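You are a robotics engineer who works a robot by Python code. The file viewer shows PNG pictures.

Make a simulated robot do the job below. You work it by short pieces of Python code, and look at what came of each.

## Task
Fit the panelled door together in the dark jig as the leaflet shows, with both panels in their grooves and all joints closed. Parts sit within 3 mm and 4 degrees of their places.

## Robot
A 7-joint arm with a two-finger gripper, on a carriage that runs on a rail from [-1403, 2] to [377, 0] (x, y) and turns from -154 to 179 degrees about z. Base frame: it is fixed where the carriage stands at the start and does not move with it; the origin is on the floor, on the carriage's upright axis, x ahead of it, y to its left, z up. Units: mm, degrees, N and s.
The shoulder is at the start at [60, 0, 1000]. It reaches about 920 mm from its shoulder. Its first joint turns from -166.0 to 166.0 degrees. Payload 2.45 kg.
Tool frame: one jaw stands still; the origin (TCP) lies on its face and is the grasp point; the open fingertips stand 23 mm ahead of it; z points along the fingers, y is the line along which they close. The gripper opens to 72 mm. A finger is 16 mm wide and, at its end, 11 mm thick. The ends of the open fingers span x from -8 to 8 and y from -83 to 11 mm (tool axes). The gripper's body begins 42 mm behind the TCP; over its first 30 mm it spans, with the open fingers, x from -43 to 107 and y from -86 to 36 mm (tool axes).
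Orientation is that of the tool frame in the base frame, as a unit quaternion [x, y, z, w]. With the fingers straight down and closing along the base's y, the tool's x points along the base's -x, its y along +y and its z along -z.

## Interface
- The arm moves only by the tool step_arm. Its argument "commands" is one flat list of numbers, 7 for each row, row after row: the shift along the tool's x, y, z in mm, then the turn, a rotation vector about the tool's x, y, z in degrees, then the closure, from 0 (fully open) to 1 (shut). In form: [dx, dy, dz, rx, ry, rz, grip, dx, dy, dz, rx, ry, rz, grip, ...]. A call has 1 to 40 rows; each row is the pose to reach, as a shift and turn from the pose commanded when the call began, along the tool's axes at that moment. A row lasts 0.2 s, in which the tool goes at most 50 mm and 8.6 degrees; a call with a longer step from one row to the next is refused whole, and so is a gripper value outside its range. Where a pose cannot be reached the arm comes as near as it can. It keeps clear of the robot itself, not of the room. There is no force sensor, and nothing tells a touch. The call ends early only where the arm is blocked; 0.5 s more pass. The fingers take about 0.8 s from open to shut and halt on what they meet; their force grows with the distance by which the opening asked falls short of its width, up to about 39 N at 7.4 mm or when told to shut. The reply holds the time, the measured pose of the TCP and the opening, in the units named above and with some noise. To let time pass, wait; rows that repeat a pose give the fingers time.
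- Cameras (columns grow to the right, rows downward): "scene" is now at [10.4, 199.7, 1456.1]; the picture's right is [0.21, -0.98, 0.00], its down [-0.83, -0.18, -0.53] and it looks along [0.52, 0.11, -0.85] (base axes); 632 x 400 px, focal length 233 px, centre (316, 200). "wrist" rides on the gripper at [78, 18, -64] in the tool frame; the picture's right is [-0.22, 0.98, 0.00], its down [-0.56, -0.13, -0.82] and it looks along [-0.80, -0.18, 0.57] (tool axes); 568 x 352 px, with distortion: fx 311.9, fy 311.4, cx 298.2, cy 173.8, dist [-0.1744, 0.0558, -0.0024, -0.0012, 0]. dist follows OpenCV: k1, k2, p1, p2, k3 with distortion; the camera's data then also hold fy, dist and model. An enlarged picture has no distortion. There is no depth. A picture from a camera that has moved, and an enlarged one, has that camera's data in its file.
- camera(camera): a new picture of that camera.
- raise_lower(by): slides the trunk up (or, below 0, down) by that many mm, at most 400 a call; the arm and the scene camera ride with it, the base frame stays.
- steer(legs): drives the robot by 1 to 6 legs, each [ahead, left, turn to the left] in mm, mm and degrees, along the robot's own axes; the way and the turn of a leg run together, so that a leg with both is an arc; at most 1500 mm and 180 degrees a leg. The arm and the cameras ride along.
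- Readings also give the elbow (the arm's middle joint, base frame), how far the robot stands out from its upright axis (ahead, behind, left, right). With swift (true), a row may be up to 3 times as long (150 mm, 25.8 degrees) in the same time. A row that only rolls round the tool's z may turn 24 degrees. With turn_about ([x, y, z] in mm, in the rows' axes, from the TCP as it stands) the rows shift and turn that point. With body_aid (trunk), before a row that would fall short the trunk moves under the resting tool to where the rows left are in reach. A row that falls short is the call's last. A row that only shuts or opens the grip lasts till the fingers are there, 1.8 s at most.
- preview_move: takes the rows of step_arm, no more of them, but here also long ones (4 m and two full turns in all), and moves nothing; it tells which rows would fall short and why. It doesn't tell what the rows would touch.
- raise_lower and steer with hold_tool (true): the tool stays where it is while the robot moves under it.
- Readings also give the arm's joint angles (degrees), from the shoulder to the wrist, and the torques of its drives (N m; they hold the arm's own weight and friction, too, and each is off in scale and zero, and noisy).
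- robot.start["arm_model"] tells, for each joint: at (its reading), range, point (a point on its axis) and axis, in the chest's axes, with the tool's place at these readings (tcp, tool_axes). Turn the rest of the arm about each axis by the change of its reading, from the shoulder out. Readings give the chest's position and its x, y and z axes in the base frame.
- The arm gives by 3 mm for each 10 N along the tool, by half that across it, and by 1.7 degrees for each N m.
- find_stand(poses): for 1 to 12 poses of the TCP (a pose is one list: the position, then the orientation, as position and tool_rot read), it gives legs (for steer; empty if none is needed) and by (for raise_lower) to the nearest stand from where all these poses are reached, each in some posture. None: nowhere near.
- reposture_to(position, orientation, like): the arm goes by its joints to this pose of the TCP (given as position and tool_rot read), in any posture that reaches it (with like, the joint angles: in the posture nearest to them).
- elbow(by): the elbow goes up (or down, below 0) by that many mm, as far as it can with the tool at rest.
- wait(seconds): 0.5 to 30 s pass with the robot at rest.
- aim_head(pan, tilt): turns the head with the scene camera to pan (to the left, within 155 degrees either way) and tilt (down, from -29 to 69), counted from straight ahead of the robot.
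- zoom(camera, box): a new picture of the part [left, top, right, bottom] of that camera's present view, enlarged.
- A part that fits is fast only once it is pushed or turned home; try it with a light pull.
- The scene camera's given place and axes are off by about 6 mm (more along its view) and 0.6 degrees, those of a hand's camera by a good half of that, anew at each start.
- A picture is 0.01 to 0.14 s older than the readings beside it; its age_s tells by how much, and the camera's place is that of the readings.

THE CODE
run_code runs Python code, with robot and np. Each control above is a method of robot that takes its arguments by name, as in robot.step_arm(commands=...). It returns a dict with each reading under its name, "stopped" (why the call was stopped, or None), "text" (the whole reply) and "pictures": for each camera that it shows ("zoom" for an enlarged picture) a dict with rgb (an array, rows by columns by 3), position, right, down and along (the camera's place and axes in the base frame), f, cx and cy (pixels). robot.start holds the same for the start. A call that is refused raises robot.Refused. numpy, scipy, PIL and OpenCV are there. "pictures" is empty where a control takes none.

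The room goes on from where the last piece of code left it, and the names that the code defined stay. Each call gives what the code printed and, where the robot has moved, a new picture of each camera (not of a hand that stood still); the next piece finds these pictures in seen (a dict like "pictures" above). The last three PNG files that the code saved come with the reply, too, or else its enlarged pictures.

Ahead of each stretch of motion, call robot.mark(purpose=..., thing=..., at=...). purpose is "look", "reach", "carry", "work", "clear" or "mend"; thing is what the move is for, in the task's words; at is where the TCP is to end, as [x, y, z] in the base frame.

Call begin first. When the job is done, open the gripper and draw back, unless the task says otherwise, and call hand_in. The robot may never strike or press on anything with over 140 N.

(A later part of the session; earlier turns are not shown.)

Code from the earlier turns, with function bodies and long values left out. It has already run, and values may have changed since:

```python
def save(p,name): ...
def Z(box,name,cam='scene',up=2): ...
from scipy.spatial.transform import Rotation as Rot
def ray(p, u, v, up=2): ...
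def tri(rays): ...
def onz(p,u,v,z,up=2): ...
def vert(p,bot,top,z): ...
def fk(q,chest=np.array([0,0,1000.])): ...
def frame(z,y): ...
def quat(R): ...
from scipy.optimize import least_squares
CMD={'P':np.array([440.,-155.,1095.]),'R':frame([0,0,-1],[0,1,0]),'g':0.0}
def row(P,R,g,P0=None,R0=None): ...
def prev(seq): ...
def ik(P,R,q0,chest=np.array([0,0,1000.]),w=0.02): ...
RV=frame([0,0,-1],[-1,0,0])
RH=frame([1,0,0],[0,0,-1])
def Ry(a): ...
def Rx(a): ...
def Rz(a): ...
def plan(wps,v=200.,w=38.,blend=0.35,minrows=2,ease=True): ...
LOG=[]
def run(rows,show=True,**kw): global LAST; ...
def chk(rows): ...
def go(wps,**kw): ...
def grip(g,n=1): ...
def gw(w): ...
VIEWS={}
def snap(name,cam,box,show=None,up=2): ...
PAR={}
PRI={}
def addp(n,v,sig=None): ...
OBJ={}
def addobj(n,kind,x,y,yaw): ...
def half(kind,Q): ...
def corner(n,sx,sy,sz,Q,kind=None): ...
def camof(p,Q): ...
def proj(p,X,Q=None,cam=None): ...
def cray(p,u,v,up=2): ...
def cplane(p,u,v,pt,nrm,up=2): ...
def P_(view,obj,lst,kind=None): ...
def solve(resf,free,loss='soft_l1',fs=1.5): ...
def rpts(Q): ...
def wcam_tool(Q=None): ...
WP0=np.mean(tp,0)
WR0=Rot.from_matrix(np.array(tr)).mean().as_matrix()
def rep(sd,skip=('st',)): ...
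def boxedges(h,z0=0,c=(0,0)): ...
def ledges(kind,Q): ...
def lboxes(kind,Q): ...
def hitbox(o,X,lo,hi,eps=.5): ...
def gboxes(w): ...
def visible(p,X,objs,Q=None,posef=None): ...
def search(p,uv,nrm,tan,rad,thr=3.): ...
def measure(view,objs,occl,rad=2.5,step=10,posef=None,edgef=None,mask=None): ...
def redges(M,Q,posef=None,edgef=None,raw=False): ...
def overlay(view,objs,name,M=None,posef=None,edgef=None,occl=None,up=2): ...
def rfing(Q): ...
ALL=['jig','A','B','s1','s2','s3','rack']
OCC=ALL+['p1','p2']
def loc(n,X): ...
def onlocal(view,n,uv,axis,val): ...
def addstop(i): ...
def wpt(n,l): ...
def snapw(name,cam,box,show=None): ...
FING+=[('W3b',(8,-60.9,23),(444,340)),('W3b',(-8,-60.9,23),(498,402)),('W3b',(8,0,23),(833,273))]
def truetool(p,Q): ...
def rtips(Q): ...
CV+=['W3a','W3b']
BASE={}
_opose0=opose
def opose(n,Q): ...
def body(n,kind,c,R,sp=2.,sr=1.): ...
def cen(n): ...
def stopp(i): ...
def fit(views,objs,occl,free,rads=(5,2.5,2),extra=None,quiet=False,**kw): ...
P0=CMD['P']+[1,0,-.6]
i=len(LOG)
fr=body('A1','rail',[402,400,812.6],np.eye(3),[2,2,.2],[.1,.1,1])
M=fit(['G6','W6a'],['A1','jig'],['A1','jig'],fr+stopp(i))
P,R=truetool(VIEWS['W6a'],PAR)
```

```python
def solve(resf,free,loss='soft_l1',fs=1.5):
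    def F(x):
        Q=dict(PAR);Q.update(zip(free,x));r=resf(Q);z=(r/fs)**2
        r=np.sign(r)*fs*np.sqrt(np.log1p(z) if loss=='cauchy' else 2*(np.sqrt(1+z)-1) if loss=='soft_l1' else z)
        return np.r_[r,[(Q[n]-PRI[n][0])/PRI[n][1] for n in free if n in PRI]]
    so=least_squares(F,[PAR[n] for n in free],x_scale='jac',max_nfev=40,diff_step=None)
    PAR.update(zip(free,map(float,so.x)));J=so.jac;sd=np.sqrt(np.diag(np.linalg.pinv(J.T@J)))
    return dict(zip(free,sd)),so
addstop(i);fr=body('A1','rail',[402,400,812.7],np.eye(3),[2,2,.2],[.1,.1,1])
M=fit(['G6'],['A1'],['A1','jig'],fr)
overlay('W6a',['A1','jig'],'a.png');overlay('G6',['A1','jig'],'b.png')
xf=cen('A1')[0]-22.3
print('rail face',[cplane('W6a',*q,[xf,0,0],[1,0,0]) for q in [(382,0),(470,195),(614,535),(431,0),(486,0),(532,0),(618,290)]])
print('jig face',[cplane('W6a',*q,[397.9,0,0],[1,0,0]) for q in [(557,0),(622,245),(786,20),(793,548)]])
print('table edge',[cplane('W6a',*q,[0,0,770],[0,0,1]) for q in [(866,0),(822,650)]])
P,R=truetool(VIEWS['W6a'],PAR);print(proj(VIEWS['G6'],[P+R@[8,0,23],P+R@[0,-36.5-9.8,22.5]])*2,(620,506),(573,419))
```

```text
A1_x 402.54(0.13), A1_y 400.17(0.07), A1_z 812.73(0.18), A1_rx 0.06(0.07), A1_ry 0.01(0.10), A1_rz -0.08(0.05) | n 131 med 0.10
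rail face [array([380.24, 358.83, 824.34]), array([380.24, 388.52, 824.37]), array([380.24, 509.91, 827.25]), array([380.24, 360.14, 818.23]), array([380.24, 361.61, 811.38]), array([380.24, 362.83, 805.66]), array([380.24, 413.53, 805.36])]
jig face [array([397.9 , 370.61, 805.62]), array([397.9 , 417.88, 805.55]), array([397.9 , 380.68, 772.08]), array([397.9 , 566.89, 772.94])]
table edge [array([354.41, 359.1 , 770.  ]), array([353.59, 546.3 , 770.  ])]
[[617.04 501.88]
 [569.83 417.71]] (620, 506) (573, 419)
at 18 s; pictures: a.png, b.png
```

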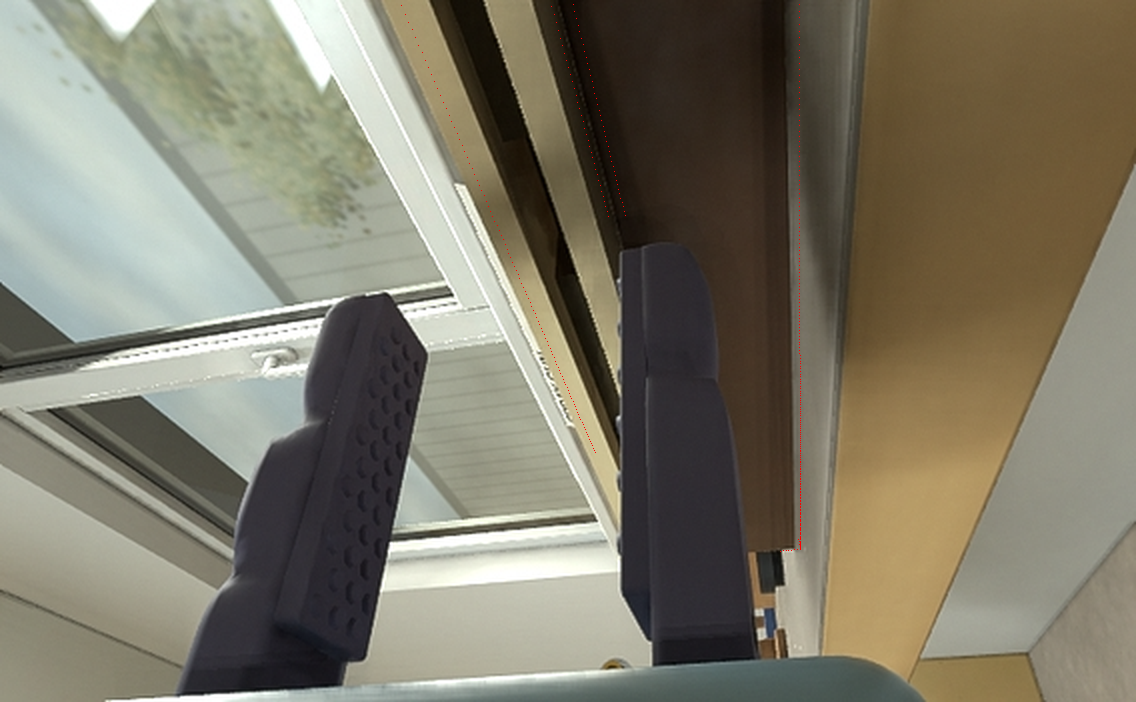

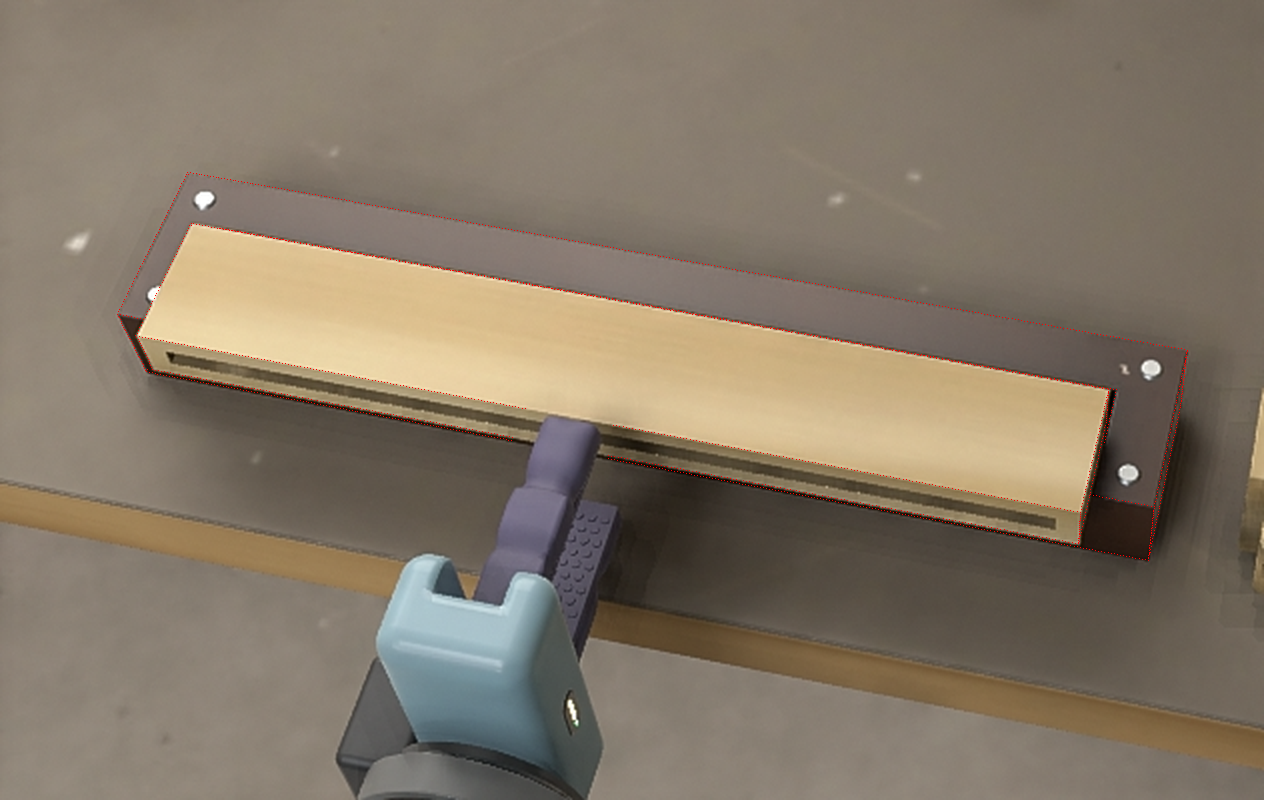

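```python
PAR['st8_tz']=-2.1
SP=[('G6',(8,0,23),(620,506))]
def rsp(Q):
    o=[]
    for v,X,uv in SP:
        p=VIEWS[v];P,R=truetool(p,Q);o.append((proj(p,P+R@X,Q)[0]-np.array(uv)/2)/.8)
    return np.concatenate(o)
FING+=[('W6a',(8,-36.5,23),(388,292)),('W6a',(-8,-36.5,23),(429,350))]
GM=sum([measure(v,ALL,OCC) for v in CV],[])
M6=measure('W6a',['A1','jig'],['A1','jig'],rad=2.5)+measure('G6',['A1','jig'],['A1','jig'],rad=2.)
PRI['A1_z']=(812.7,5)
GFREE=[n for n in PAR if not n.startswith(('p1','p2','st6'))]
sd,so=solve(lambda Q:np.r_[redges(GM+M6,Q),rfing(Q),rtips(Q),rsp(Q),(Q['A1_z']-Q['zt']-Q['Hj']-Q['T']/2+.15)/.1],GFREE,loss='cauchy',fs=3)
rep(sd);print(rfing(PAR),rtips(PAR),rsp(PAR))
for j in (0,1,2,3,8): print(j,np.array([PAR[k] for k in stopp(j)]))
overlay('W6a',['A1','jig'],'a.png',M6)
P,R=truetool(VIEWS['W6a'],PAR);print(P,CMD['P'],cen('A1'))
```

```text
scene_tx 0.02(0.77), scene_rx 0.66(0.03), scene_ty 3.93(0.53), scene_ry 0.06(0.05), scene_tz -3.72(0.96), scene_rz 0.00(0.06), wrist_tx -0.76(0.27), wrist_rx -0.14(0.05), wrist_ty -1.70(0.25), wrist_ry 0.03(0.07), wrist_tz 4.72(0.37), wrist_rz -0.25(0.06), zt 770.89(0.39), Wj 59.45(0.09), Lj 339.20(0.44), Hj 33.24(0.07), Ws 19.88(0.06), Ls 300.68(0.40), RL 299.31(0.39), RW 44.90(0.07), T 18.75(0.03), SL 129.92(0.17), SW 44.09(0.08), KW 89.47(0.18), KL 119.48(0.15), KH 29.43(0.10), jig_x 427.49(0.37), jig_y 399.88(0.43), jig_a -0.15(0.07), A_x 555.44(0.40), A_y 408.64(0.46), A_a 11.81(0.07), B_x 673.10(0.50), B_y 463.02(0.56), B_a -8.64(0.07), s1_x 472.43(0.36), s1_y 195.43(0.35), s1_a 1.24(0.07), s2_x 473.35(0.39), s2_y 123.54(0.35), s2_a -15.31(0.07), s3_x 469.03(0.43), s3_y 64.05(0.38), s3_a -0.56(0.07), rack_x 646.33(0.51), rack_y 74.89(0.42), rack_a -0.05(0.08), tipy 9.67(0.73), A1_x 402.25(0.38), A1_rx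 0.06(0.06), A1_y 400.12(0.44), A1_ry 0.05(0.09), A1_z 813.67(0.39), A1_rz -0.13(0.08)
[ 0.04 -0.6   0.63  0.31 -1.8  -0.31 -0.46 -0.48  0.9   0.8  -1.68 -0.24  0.11 -0.47  0.9   0.06 -1.73 -0.22  0.23 -0.67  0.61  0.98] [-0.32 -0.12  1.16 -0.84] [-0.83 -1.3 ]
0 [ 0.2  -0.32  0.17  0.03  0.   -0.  ]
1 [-0.46  1.09  0.87  0.08 -0.03  0.04]
2 [-0.22  0.38 -0.26 -0.1  -0.03 -0.03]
3 [ 0.35 -0.9   0.08 -0.02 -0.06 -0.03]
8 [ 0.16 -0.24 -0.89 -0.01 -0.    0.06]
[343.76 400.86 798.71] [343. 400. 800.] [402.25 400.12 813.67]
at 18 s; pictures: a.png
```

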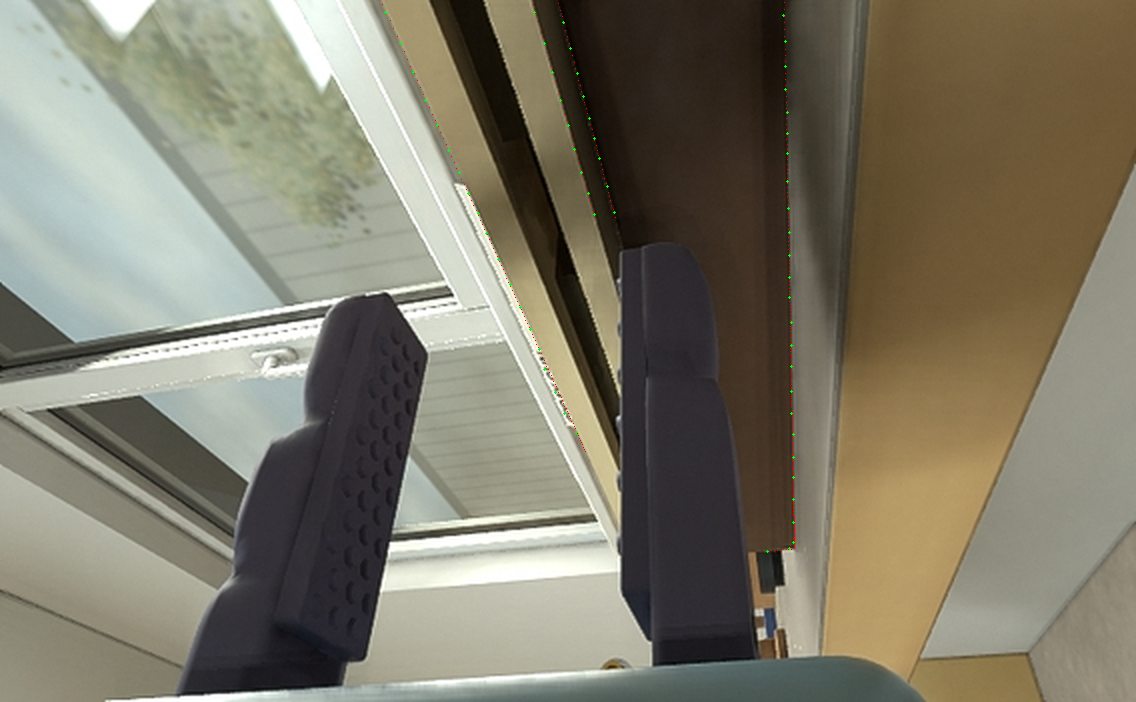

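```python
r=go([([366,399.6,802.5],RH,gw(30),70),([371.3,399.6,803.5],RH,gw(28),40),([371.3,399.6,805.5],RH,gw(26),15)],blend=.15)
r=grip(1.0)
addstop(len(LOG))
snapw('W7a','wrist',[100,0,460,280],'a.png');snapw('G7','scene',[225,160,340,235],'b.png')
```

```text
t 19.5 pos [372.3 399.  804.3] err [ 1.  -0.6 -1.2] rot err [-0.06 -0.17 -0.17] w 26.7 
 q [-101.4, 75.7, -36.3, 114.5, -111.1, 64.8, 80.0] tq [0.03, -20.87, -6.4, 0.69, 0.09, 1.36, -0.06] stopped None
t 20.3 pos [372.3 399.  804. ] err [ 1.  -0.6 -1.5] rot err [-0.06 -0.17 -0.17] w 18.6 
 q [-101.3, 75.7, -36.3, 114.5, -111.1, 64.7, 80.1] tq [-0.11, -21.17, -6.66, 0.6, 0.15, 1.46, -0.1] stopped None
at 20 s; pictures: scene, wrist, a.png, b.png
```

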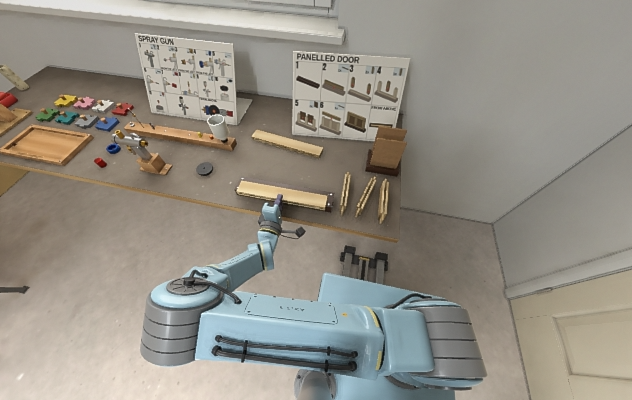

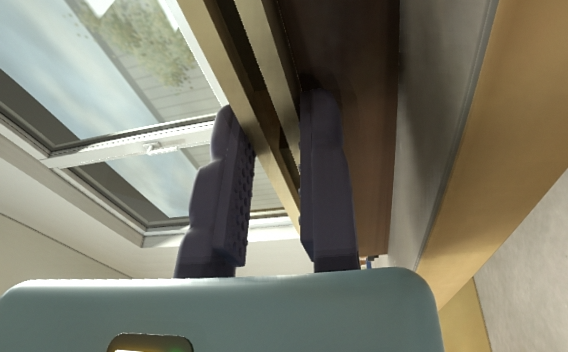

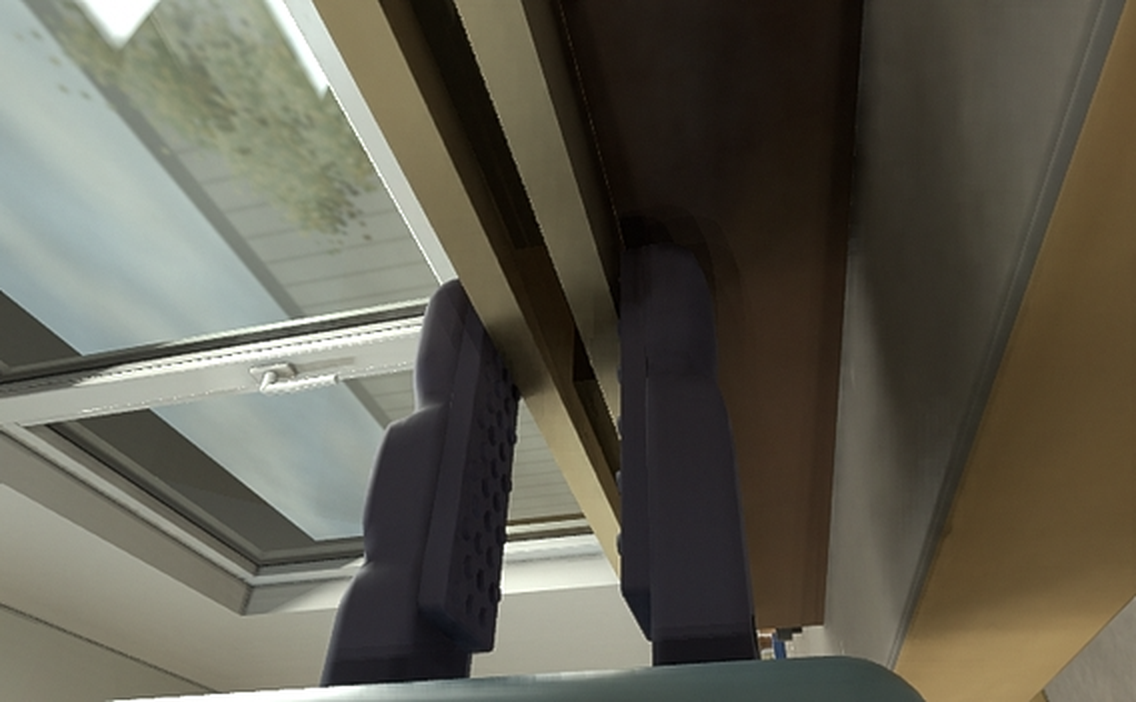

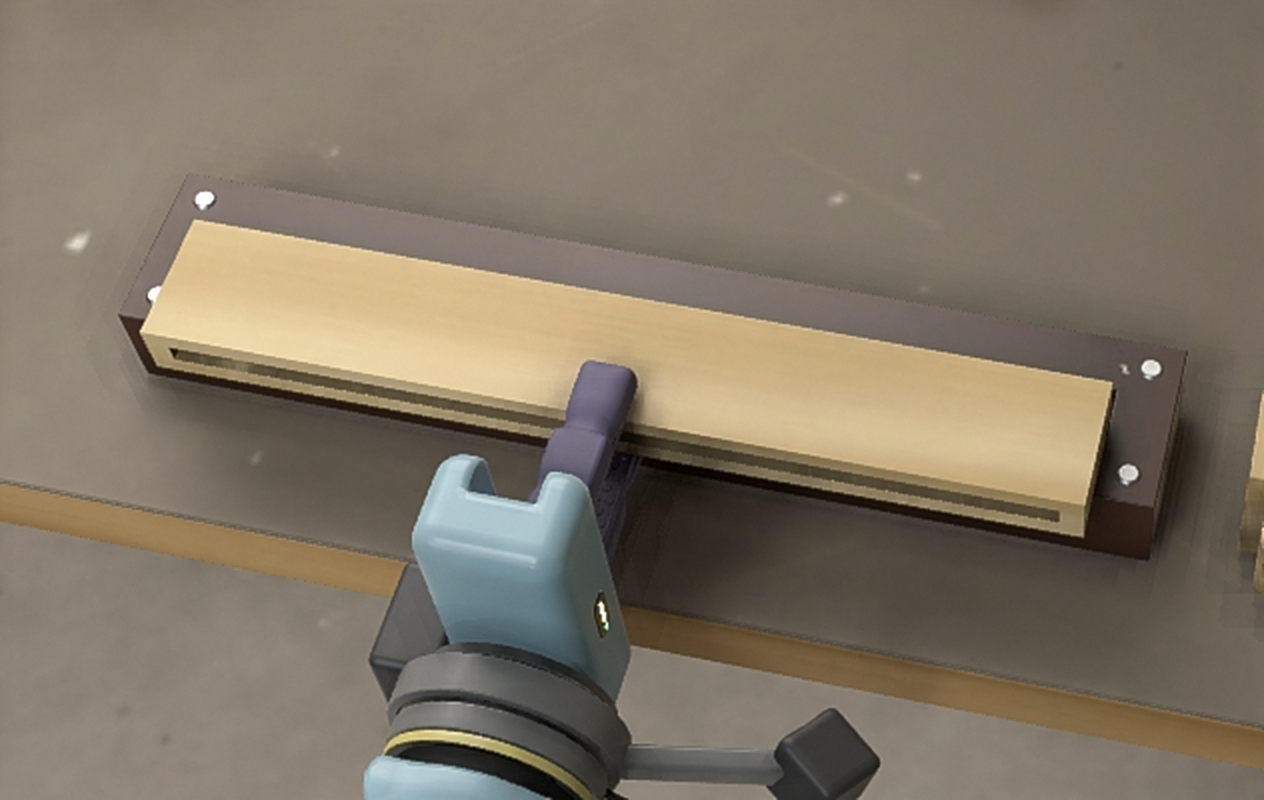

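```python
i=len(LOG)
fr=body('A2','rail',[404,400,813.8],np.eye(3),[2,2,1],[.3,.7,1])
M=fit(['G7'],['A2'],['A2','jig'],fr)
PAR['st%d_tz'%i]=-.3
overlay('W7a',['A2','jig'],'a.png')
M=fit(['G7','W7a'],['A2','jig'],['A2','jig'],fr+stopp(i),rads=(4,2.5,2))
overlay('W7a',['A2','jig'],'b.png',M)
P,R=truetool(VIEWS['W7a'],PAR);print(P,'rail centre in tool',R.T@(cen('A2')-P),np.degrees(Rot.from_matrix(R.T@opose('A2',PAR)[1]@RH).as_rotvec()))
```

```text
A2_x 404.25(0.35), A2_y 399.51(0.12), A2_z 814.25(0.56), A2_rx 0.15(0.17), A2_ry -0.29(0.29), A2_rz 0.11(0.11) | n 123 med 0.17
A2_x 403.24(0.07), A2_y 399.13(0.06), A2_z 815.89(0.11), A2_rx -0.27(0.07), A2_ry -0.14(0.28), A2_rz -0.15(0.05), st10_tx -2.87(0.22), st10_ty 0.01(0.60), st10_tz -0.65(0.08), st10_rx -0.23(0.08), st10_ry 0.03(0.10), st10_rz -0.02(0.10) | n 263 med 0.22
[369.43 399.01 803.35] rail centre in tool [ -0.17 -12.46  33.85] [ 0.   -0.04  0.02]
at 20 s; pictures: a.png, b.png
```

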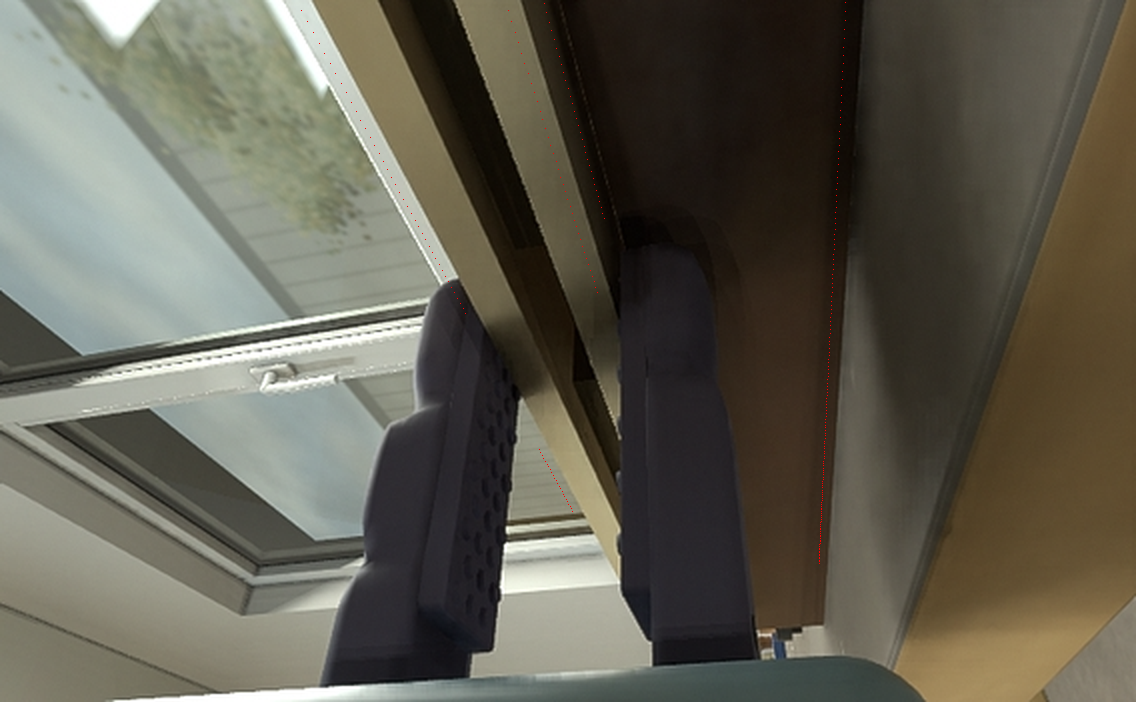

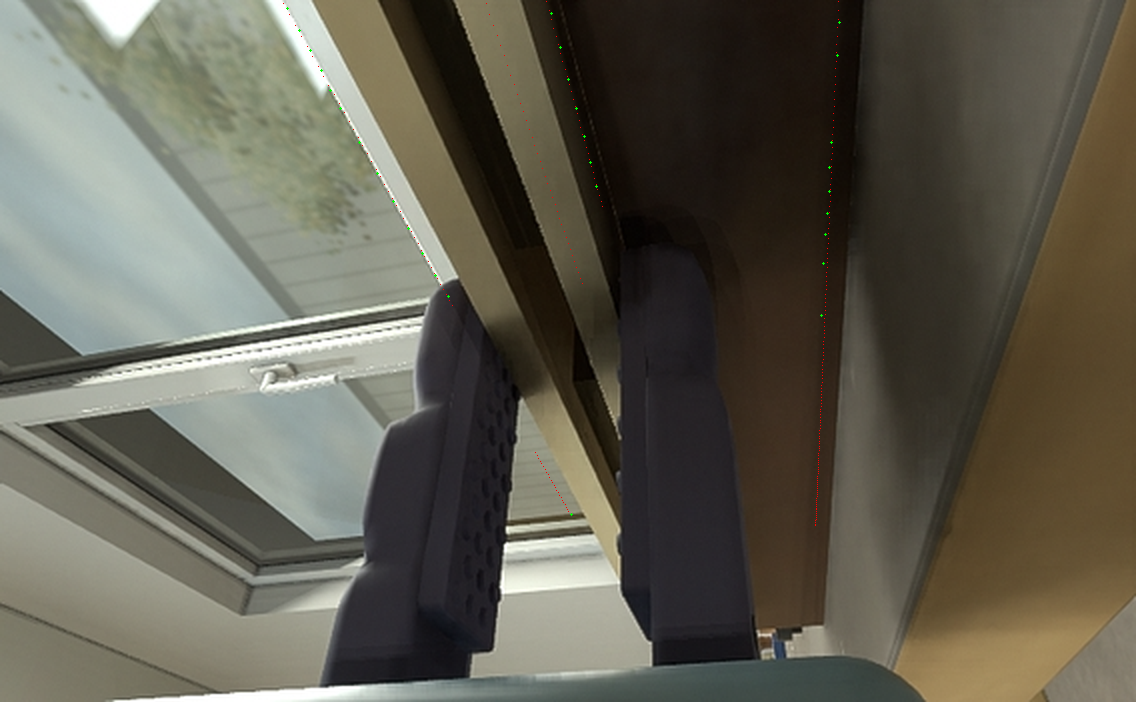

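```python
VIEWS['W0']['cmd']=dict(P=np.array([440.,-155.,1095.]),R=frame([0,0,-1],[0,1,0]))
for n in ['W0','W1a','W2a','W3a','W4b','W5b','W6a','W7a']:
    p=VIEWS[n];c=p['cmd'];Rg=np.column_stack([p['right'],p['down'],p['along']])
    Rt=Rg@WR0.T;Pt=p['position']-Rt@WP0
    j=p['stop'];corr=np.array([PAR.get(k,0) for k in stopp(j)])
    print(n,'camTCP-cmd',Pt-c['P'],np.degrees(Rot.from_matrix(Rt@c['R'].T).as_rotvec()),'read-cmd',p['P']-c['P'],np.degrees(Rot.from_matrix(p['R']@c['R'].T).as_rotvec()),'corr',corr[:3])
for n in ['S1','G1','G2','G3','G4','G5','G6','G7']: print(n,VIEWS[n]['position'],np.array(VIEWS[n]['along'])*1000)
addstop(i)
print('jig face',[cplane('W7a',*q,[397.8,0,0],[1,0,0]) for q in [(560,0),(620,230),(862,20),(824,625)]])
print('rail face',[cplane('W7a',*q,[382.0,0,0],[1,0,0]) for q in [(312,0),(455,275),(620,580),(523,0),(615,310)]])
```

```text
W0 camTCP-cmd [-0.33  0.46  0.07] [ 0.07 -0.    0.1 ] read-cmd [-0.7  0.3  0.1] [0. 0. 0.] corr [ 0.2  -0.32  0.17]
W1a camTCP-cmd [ 0.04 -0.58 -1.13] [-0.08  0.04  0.1 ] read-cmd [ 0.1 -0.5 -0.2] [0.1  0.05 0.18] corr [-0.46  1.09  0.87]
W2a camTCP-cmd [0.09 0.14 1.47] [-0.02 -0.11 -0.16] read-cmd [-0.1  0.4  0.5] [-0.15 -0.17 -0.13] corr [-0.22  0.38 -0.26]
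W3a camTCP-cmd [-0.51  1.31  0.67] [-0.17 -0.01 -0.29] read-cmd [-0.03  0.5   0.12] [-0.16 -0.02 -0.35] corr [ 0.35 -0.9   0.08]
W4b camTCP-cmd [0.07 1.02 1.32] [-0.22  0.08  0.13] read-cmd [ 0.55 -0.53  0.95] [-0.25  0.06  0.01] corr [0 0 0]
W5b camTCP-cmd [-1.12  0.42  0.2 ] [-0.12 -0.25  0.04] read-cmd [-1.  -0.4  1.1] [-0.08 -0.08  0.  ] corr [0.47 0.   0.46]
W6a camTCP-cmd [0.46 1.09 1.16] [-0.2  -0.24 -0.01] read-cmd [ 0.6  1.1 -0.4] [-0.23 -0.23  0.  ] corr [ 0.16 -0.24 -0.89]
W7a camTCP-cmd [ 1.13  0.28 -1.49] [-0.22 -0.06 -0.03] read-cmd [ 1.  -0.6 -1.5] [-0.06 -0.17 -0.17] corr [-2.87  0.01 -0.65]
S1 [  10.4  199.7 1456.1] [ 517.8  111.4 -848.2]
G1 [  10.5  199.8 1456.1] [ 517.7  111.4 -848.3]
G2 [  10.3  199.9 1456.1] [ 517.8  111.4 -848.2]
G3 [  10.3  199.9 1456.1] [ 517.8  111.4 -848.2]
G4 [  10.4  199.8 1456.1] [ 517.8  111.4 -848.2]
G5 [  10.2  199.7 1456.2] [ 517.9  111.5 -848.2]
G6 [  10.3  199.8 1457.8] [ 517.8  111.4 -848.2]
G7 [  10.4  199.8 1457.8] [ 517.8  111.4 -848.2]
jig face [array([397.8 , 357.8 , 802.67]), array([397.8 , 390.33, 802.67]), array([397.8 , 367.16, 769.33]), array([397.8 , 567.82, 768.8 ])]
rail face [array([382.  , 346.63, 822.32]), array([382.  , 380.52, 822.6 ]), array([382.  , 480.8 , 821.86]), array([382.  , 350.72, 803.35]), array([382.  , 391.07, 803.52])]
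at 20 s; pictures: none, as the robot has not moved
```

```python
STOP={}
def fuse(j,p,contact=False):
    Rg=np.column_stack([p['right'],p['down'],p['along']]);Rt=Rot.from_matrix(Rg@WR0.T).as_matrix();Pt=p['position']-Rt@WP0
    c=p['cmd'];w=np.array([0 if contact else 1/.45**2,1/.6**2,1/.75**2]);w/=w.sum()
    P=w[0]*c['P']+w[1]*p.get('Pread',p['P'])+w[2]*Pt
    R=Rot.from_matrix(np.array([c['R'],p.get('Rread',p['R']),Rt])).mean(weights=[0 if contact else .2,.4,.4]).as_matrix()
    STOP[j]=(P,R)
def applyfuse():
    for n,p in VIEWS.items():
        if p['stop'] in STOP:
            p.setdefault('Pread',p['P']);p.setdefault('Rread',p['R']);p['P'],p['R']=STOP[p['stop']]
            if p['cam']=='wrist':
                p.setdefault('given',{k:p[k] for k in('position','right','down','along')})
                p['position']=p['P']+p['R']@WP0;Rc=p['R']@WR0;p['right'],p['down'],p['along']=Rc.T
for n in ['W0','W1a','W2a','W3a','W4b','W5b','W6a','W7a']: fuse(VIEWS[n]['stop'],VIEWS[n])
applyfuse()
def addstop(i,sp=.4):
    for k in 'xyz': addp('st%d_t%s'%(i,k),0,sp);addp('st%d_r%s'%(i,k),0,.1)
for j in STOP: addstop(j)
def gres(Q): return np.r_[redges(GM+M6,Q),rfing(Q)*.5,rtips(Q),rsp(Q),(Q['A1_z']-Q['zt']-Q['Hj']-Q['T']/2+.15)/.1]
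sd,so=solve(gres,GFREE,loss='soft_l1',fs=3)
rep(sd)
for j in (0,1,2,3,8): print(j,np.array([PAR[k] for k in stopp(j)]),STOP[j][0]+[PAR[k] for k in stopp(j)[:3]]-([440,-155,1095] if j==0 else LOG[j-1]['cmd']['P']))
fr=body('A2','rail',[403.8,399.5,814.6],np.eye(3),[2,2,1],[.3,.7,1])
M=fit(['G7'],['A2'],['A2','jig'],fr)
overlay('W7a',['A2','jig'],'a.png')
```

```text
scene_tx -0.17(0.68), scene_rx 0.66(0.03), scene_ty 4.22(0.48), scene_ry 0.08(0.04), scene_tz -4.11(0.87), scene_rz -0.01(0.05), wrist_tx -0.75(0.29), wrist_rx -0.13(0.05), wrist_ty -1.61(0.32), wrist_ry 0.03(0.06), wrist_tz 4.82(0.36), wrist_rz -0.26(0.06), zt 770.28(0.31), Wj 59.52(0.08), Lj 339.56(0.38), Hj 33.28(0.07), Ws 19.91(0.06), Ls 300.94(0.34), RL 299.55(0.33), RW 44.93(0.06), T 18.77(0.03), SL 130.12(0.14), SW 44.11(0.07), KW 89.48(0.17), KL 119.62(0.13), KH 29.51(0.09), jig_x 427.47(0.29), jig_y 399.94(0.36), jig_a -0.12(0.06), A_x 555.56(0.33), A_y 408.73(0.41), A_a 11.84(0.07), B_x 673.37(0.42), B_y 463.19(0.52), B_a -8.65(0.07), s1_x 472.60(0.29), s1_y 195.30(0.31), s1_a 1.24(0.07), s2_x 473.52(0.33), s2_y 123.33(0.33), s2_a -15.29(0.07), s3_x 469.24(0.37), s3_y 63.76(0.35), s3_a -0.57(0.07), rack_x 646.69(0.46), rack_y 74.64(0.42), rack_a -0.03(0.07), tipy 10.11(0.75), A1_x 402.21(0.30), A1_rx 0.07(0.06), A1_y 400.29(0.36), A1_ry 0.07(0.09), A1_z 813.10(0.33), A1_rz -0.10(0.08)
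0 [ 0.07 -0.13  0.09  0.07  0.01  0.  ] [-0.19  0.04  0.13]
1 [-0.27  0.29 -0.14 -0.01 -0.01  0.06] [-0.23  0.03 -0.41]
2 [ 0.02  0.13  0.36 -0.03 -0.03 -0.03] [0.01 0.27 0.79]
3 [ 0.08 -0.28  0.11 -0.03 -0.04 -0.04] [-0.03  0.11  0.28]
8 [ 0.12 -0.01 -0.44 -0.02 -0.01  0.09] [ 0.38  0.52 -0.34]
A2_x 403.86(0.35), A2_y 399.47(0.12), A2_z 814.28(0.57), A2_rx 0.01(0.17), A2_ry -0.28(0.29), A2_rz 0.05(0.11) | n 123 med 0.15
at 20 s; pictures: a.png
```

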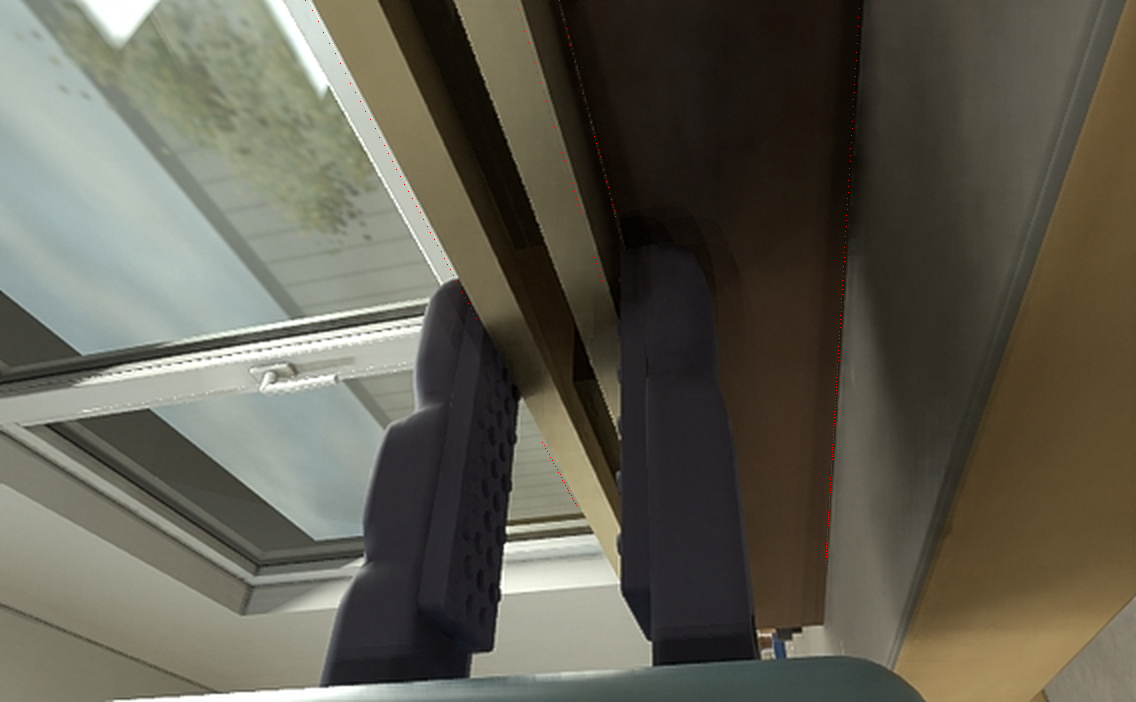

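```python
M=fit(['G7','W7a'],['A2','jig'],['A2','jig'],fr+stopp(i),rads=(3,2,2))
def inhand(n,view):
    P,R=truetool(VIEWS[view],PAR);return R.T@(cen(n)-P),R.T@opose(n,PAR)[1]
hc,hR=inhand('A2','W7a');print(hc,np.degrees(Rot.from_matrix(hR@RH).as_rotvec()))
def toolfor(c,Robj,hc,hR):
    R=Robj@hR.T;return np.array(c)-R@hc,R
JR=Rz(PAR['jig_a']);JC=wpt('jig',[0,0,PAR['Hj']]);print(JC)
RAup=JR@Ry(90)
Pt,Rt=toolfor(JC+[0,0,22.3+6],RAup,hc,hR);print(Pt,np.degrees(Rot.from_matrix(Rt@RV.T).as_rotvec()))
robot.mark(purpose='carry',thing='bottom rail',at=list(map(float,Pt-[0,0,28])))
P0=CMD['P'].copy()
r=go([(P0+[0,0,16],RH,1,60),(P0+[6,0,45],Ry(30)@RH,1),(Pt+[-8,0,18],Ry(80)@RH,1),(Pt+[0,0,8],Rt,1,60),(Pt,Rt,1,40)],blend=.25,w=32)
def stop(name,wboxes,sboxes,show=(),contact=False):
    j=len(LOG);k=0
    names=[]
    for cam,bs in(('wrist',wboxes),('scene',sboxes)):
        for m,b in enumerate(bs):
            n=('W' if cam=='wrist' else 'G')+name+'abcdef'[m];names.append(n)
            snapw(n,cam,b,'abc'[show.index(n)]+'.png' if n in show else None)
    if wboxes: fuse(j,VIEWS['W'+name+'a'],contact);applyfuse()
    addstop(j,.6 if contact else .4);return j
j=stop('8',[[100,0,460,280]],[[225,150,340,225],[228,165,285,205],[290,175,345,215]],show=('W8a','G8a'))
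```

```text
A2_x 404.12(0.08), A2_y 399.56(0.06), A2_z 813.85(0.12), A2_rx 0.08(0.06), A2_ry -0.28(0.25), A2_rz 0.09(0.05), st10_tx 0.59(0.17), st10_ty -0.00(0.40), st10_tz 0.17(0.07), st10_rx 0.10(0.06), st10_ry -0.04(0.10), st10_rz 0.02(0.09) | n 293 med 0.24
[-0.12 -8.83 31.75] [ 0.15 -0.15  0.1 ]
[427.47 399.94 803.56]
[418.72 399.91 863.63] [-0.15  0.15 -0.02]
t 24.5 pos [417.5 399.4 863.9] err [-1.22 -0.51  0.27] rot err [-0.01 -0.15  0.18] w 18.6 
 q [-32.3, 45.1, 23.6, 98.2, -38.0, 49.1, -34.2] tq [-0.3, -22.55, 3.18, -6.21, -0.13, 0.12, -0.05] stopped None
at 25 s; pictures: scene, wrist, a.png, b.png
```

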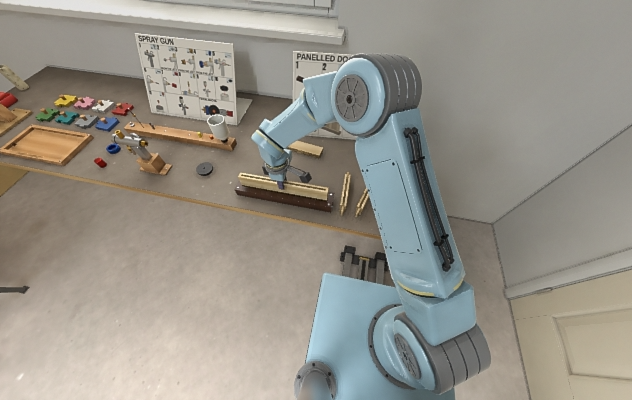

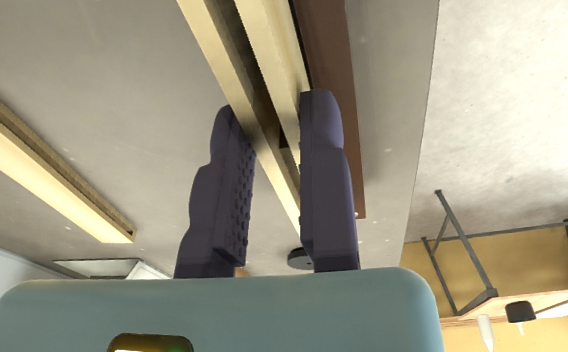

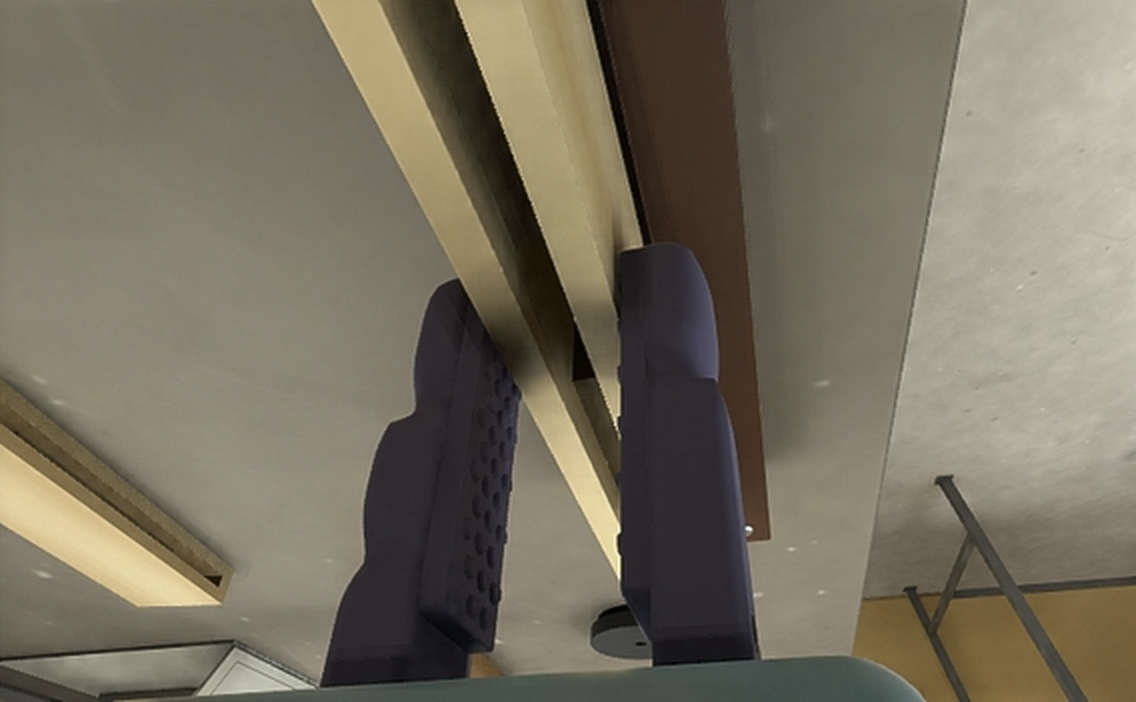

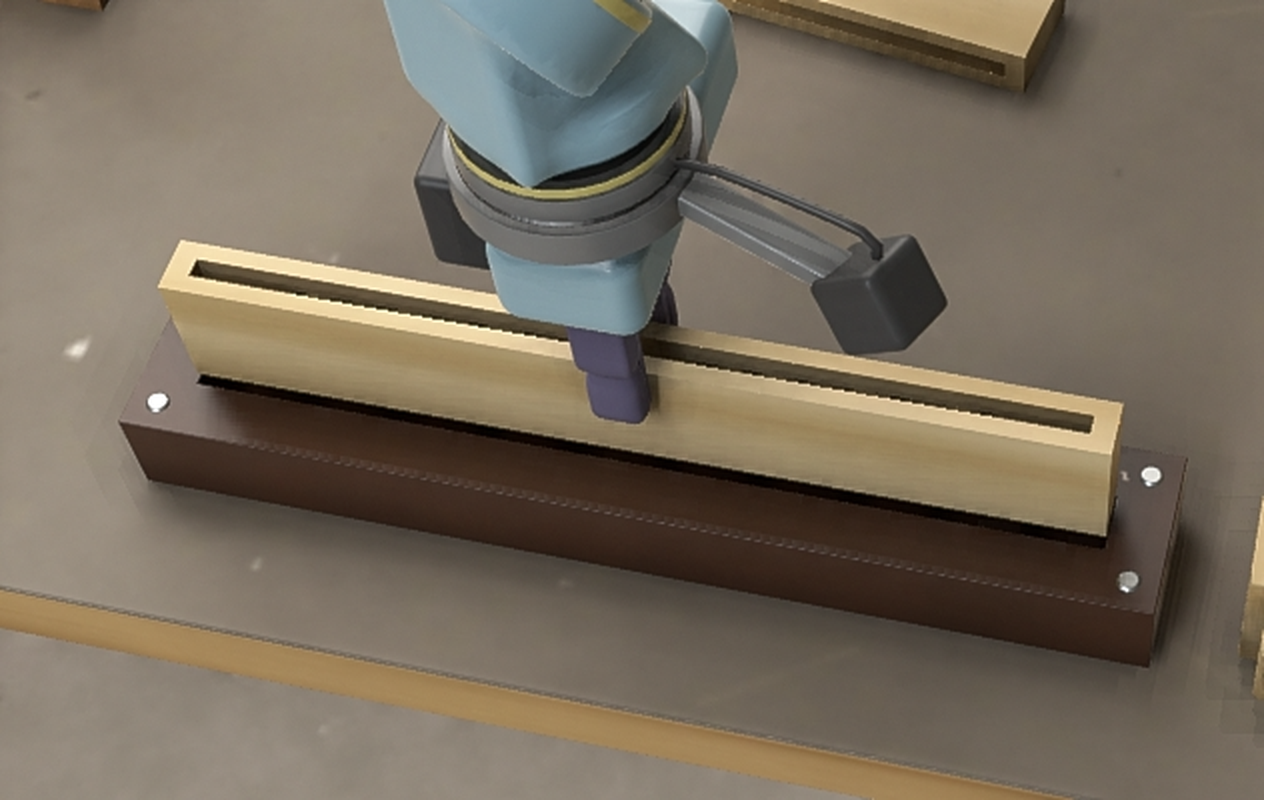

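```python
P,R=truetool(VIEWS['W8a'],PAR)
fr=body('A3','rail',P+R@hc,R@hR,[.6,.6,.6],[.4,.3,.3])
V=['W8a','G8a','G8b','G8c']
print(VIEWS['G8a']['position'])
M=fit(V,['A3','jig'],['A3','jig'],fr+stopp(j),rads=(3,2,1.5))
def relslot(n):
    o,R=opose(n,PAR);h=half(OBJ[n],PAR)
    return R
c=cen('A3');R3=opose('A3',PAR)[1]
for sy in(1,-1): print('bottom centre of end',sy,JR.T@(c+R3@[22.3,sy*149.5,0]-JC))
print('rot',np.degrees(Rot.from_matrix(R3@RAup.T).as_rotvec()))
for m,d in zip(M,redges(M,PAR,raw=True)): print(m['view'],m['obj'],m['e'],len(d),'%.2f'%np.median(d),end=' | ')
overlay('G8b',['A3','jig'],'a.png',M);overlay('G8c',['A3','jig'],'b.png',M);overlay('W8a',['A3','jig'],'c.png',M)
```

```text
[  10.5  199.8 1457.8]
A3_x 427.60(0.07), A3_y 399.40(0.03), A3_z 831.73(0.12), A3_rx -0.13(0.04), A3_ry -0.15(0.07), A3_rz -0.07(0.03), st11_tx 0.70(0.09), st11_ty 0.01(0.40), st11_tz -0.24(0.17), st11_rx 0.00(0.09), st11_ry -0.02(0.07), st11_rz -0.12(0.04) | n 783 med 0.35
bottom centre of end 1 [  0.02 148.91   5.51]
bottom centre of end -1 [   0.47 -150.09    6.22]
rot [-0.14 -0.3   0.09]
W8a A3 4 11 -0.08 | W8a A3 6 9 0.22 | W8a A3 8 17 0.10 | W8a jig 1 2 -0.41 | W8a jig 8 24 0.15 | W8a jig 12 9 -0.28 | G8a A3 0 3 -0.06 | G8a A3 1 3 -0.27 | G8a A3 2 2 -1.12 | G8a A3 4 18 -0.14 | G8a A3 5 4 -0.03 | G8a A3 6 38 -0.28 | G8a A3 7 5 -0.22 | G8a A3 8 13 0.25 | G8a A3 9 3 0.02 | G8a jig 0 3 0.31 | G8a jig 1 3 0.33 | G8a jig 2 3 -0.16 | G8a jig 4 43 -0.36 | G8a jig 5 8 -0.10 | G8a jig 8 43 -0.87 | G8a jig 9 8 -0.88 | G8a jig 10 3 0.26 | G8a jig 11 5 -0.06 | G8a jig 12 38 -0.20 | G8a jig 13 3 -0.29 | G8b A3 1 3 0.02 | G8b A3 4 19 -0.24 | G8b A3 6 41 -0.23 | G8b A3 7 8 -0.02 | G8b A3 8 13 0.29 | G8b jig 1 6 0.37 | G8b jig 4 47 -0.82 | G8b jig 8 48 -1.04 | G8b jig 11 9 -0.17 | G8b jig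 12 41 -0.61 | G8c A3 0 3 0.01 | G8c A3 2 3 -0.22 | G8c A3 4 12 -0.25 | G8c A3 5 7 -0.26 | G8c A3 6 35 -0.21 | G8c A3 8 12 0.44 | G8c A3 9 7 -0.33 | G8c jig 0 2 0.68 | G8c jig 2 4 -0.82 | G8c jig 4 39 -0.76 | G8c jig 5 11 0.40 | G8c jig 8 38 -1.28 | G8c jig 9 12 -1.34 | G8c jig 10 5 0.18 | G8c jig 12 35 -0.56 | G8c jig 13 2 0.12 |
at 25 s; pictures: a.png, b.png, c.png
```

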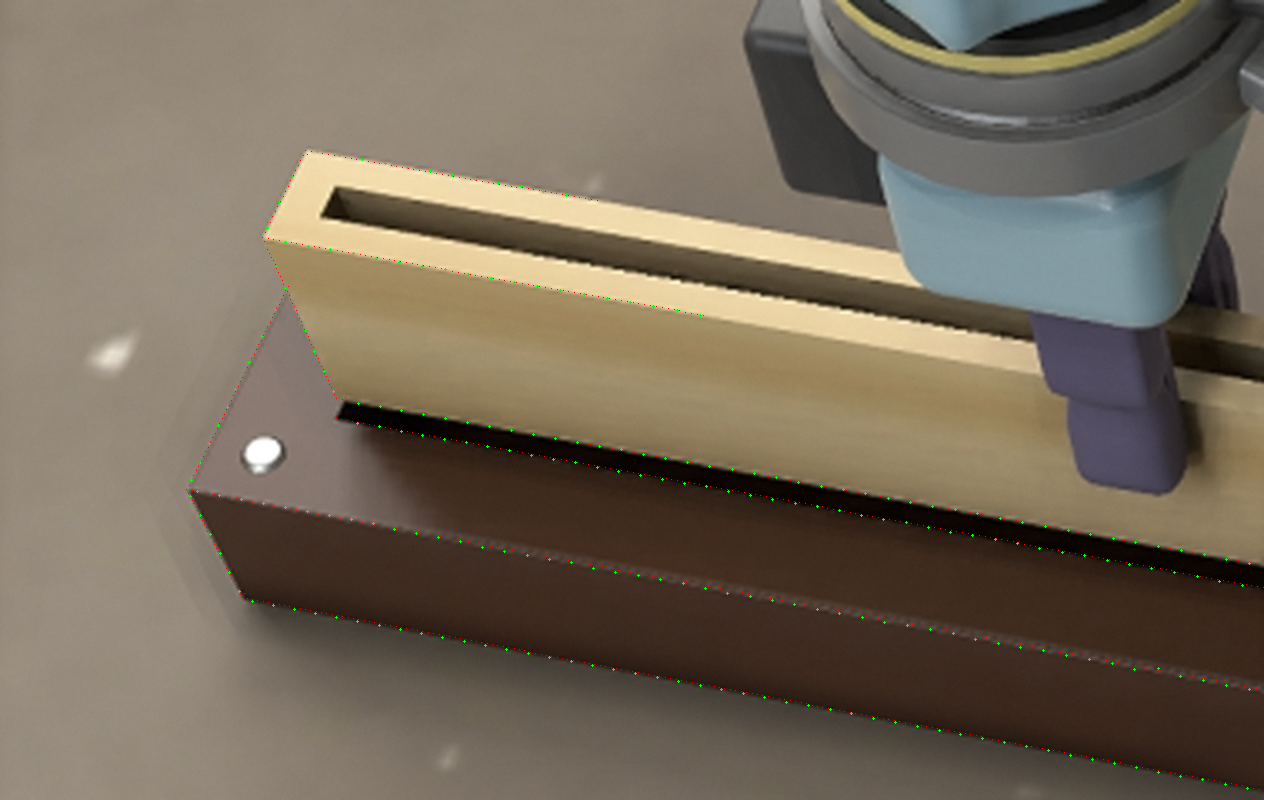

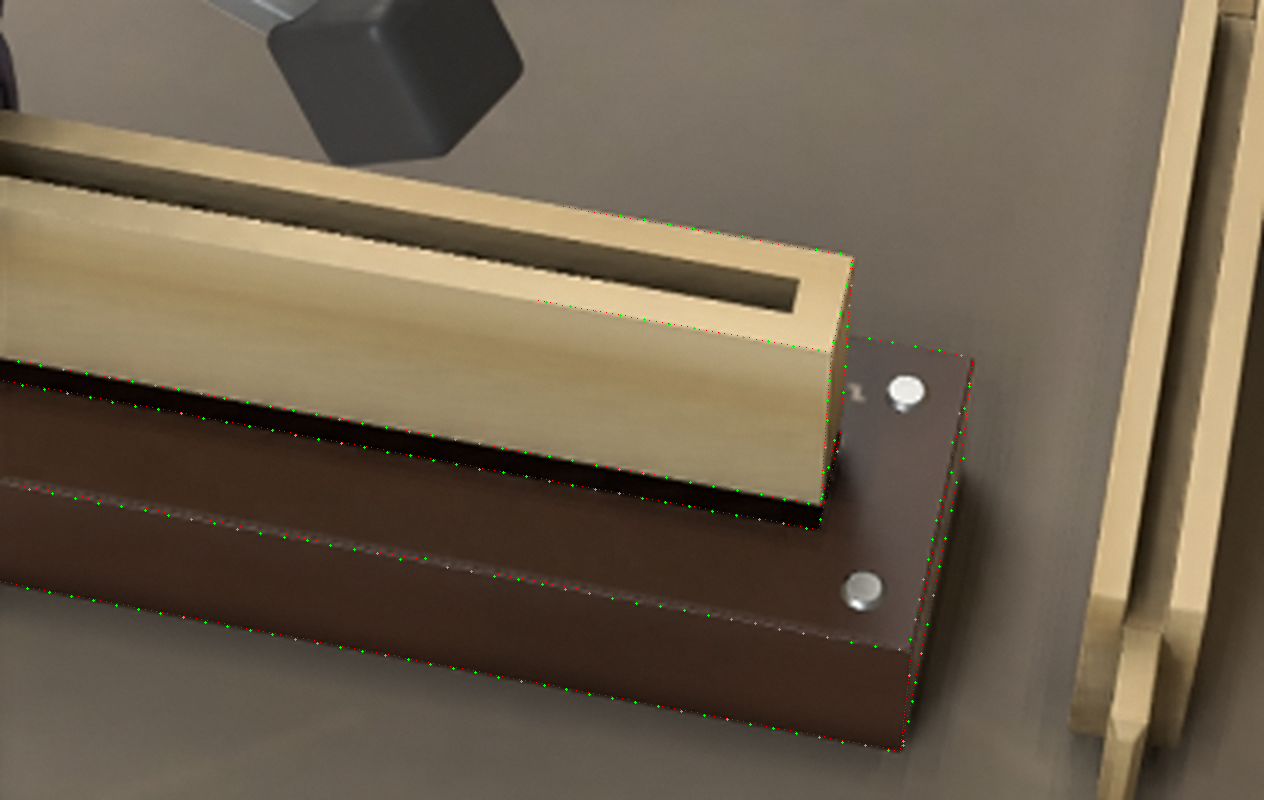

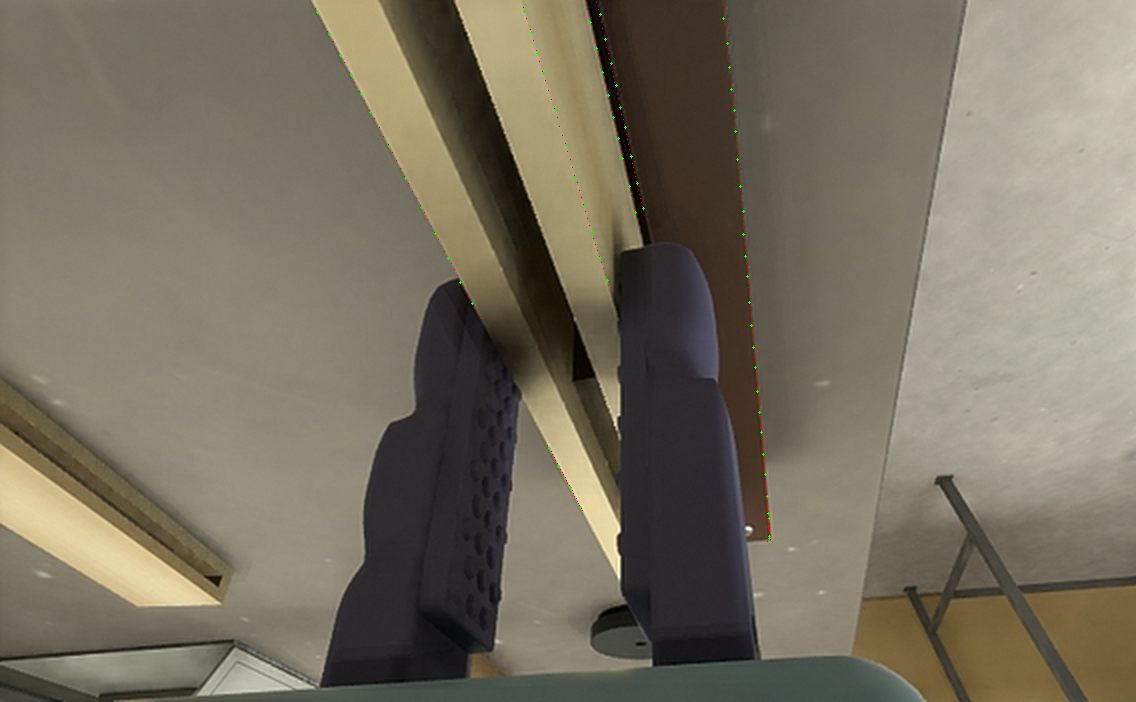

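```python
R1=Rz(-.09)@CMD['R'];P1=CMD['P']+[-.2,.55,0]
r=go([(P1+[0,0,-2],R1,1,15),(P1+[0,0,-12],R1,1,15)],blend=.1)
j=stop('9',[[100,0,460,280]],[[225,150,340,225]],show=('W9a','G9a'),contact=True)
```

```text
t 25.9 pos [417.9 401.  859.1] err [-0.62  0.54  7.47] rot err [-0.01 -0.47  0.27] w 18.6 
 q [-32.9, 45.7, 23.1, 98.2, -38.3, 48.1, -33.3] tq [-0.38, -13.67, 1.0, -2.39, -0.16, -0.11, -0.06] stopped None
at 26 s; pictures: scene, wrist, a.png, b.png
```

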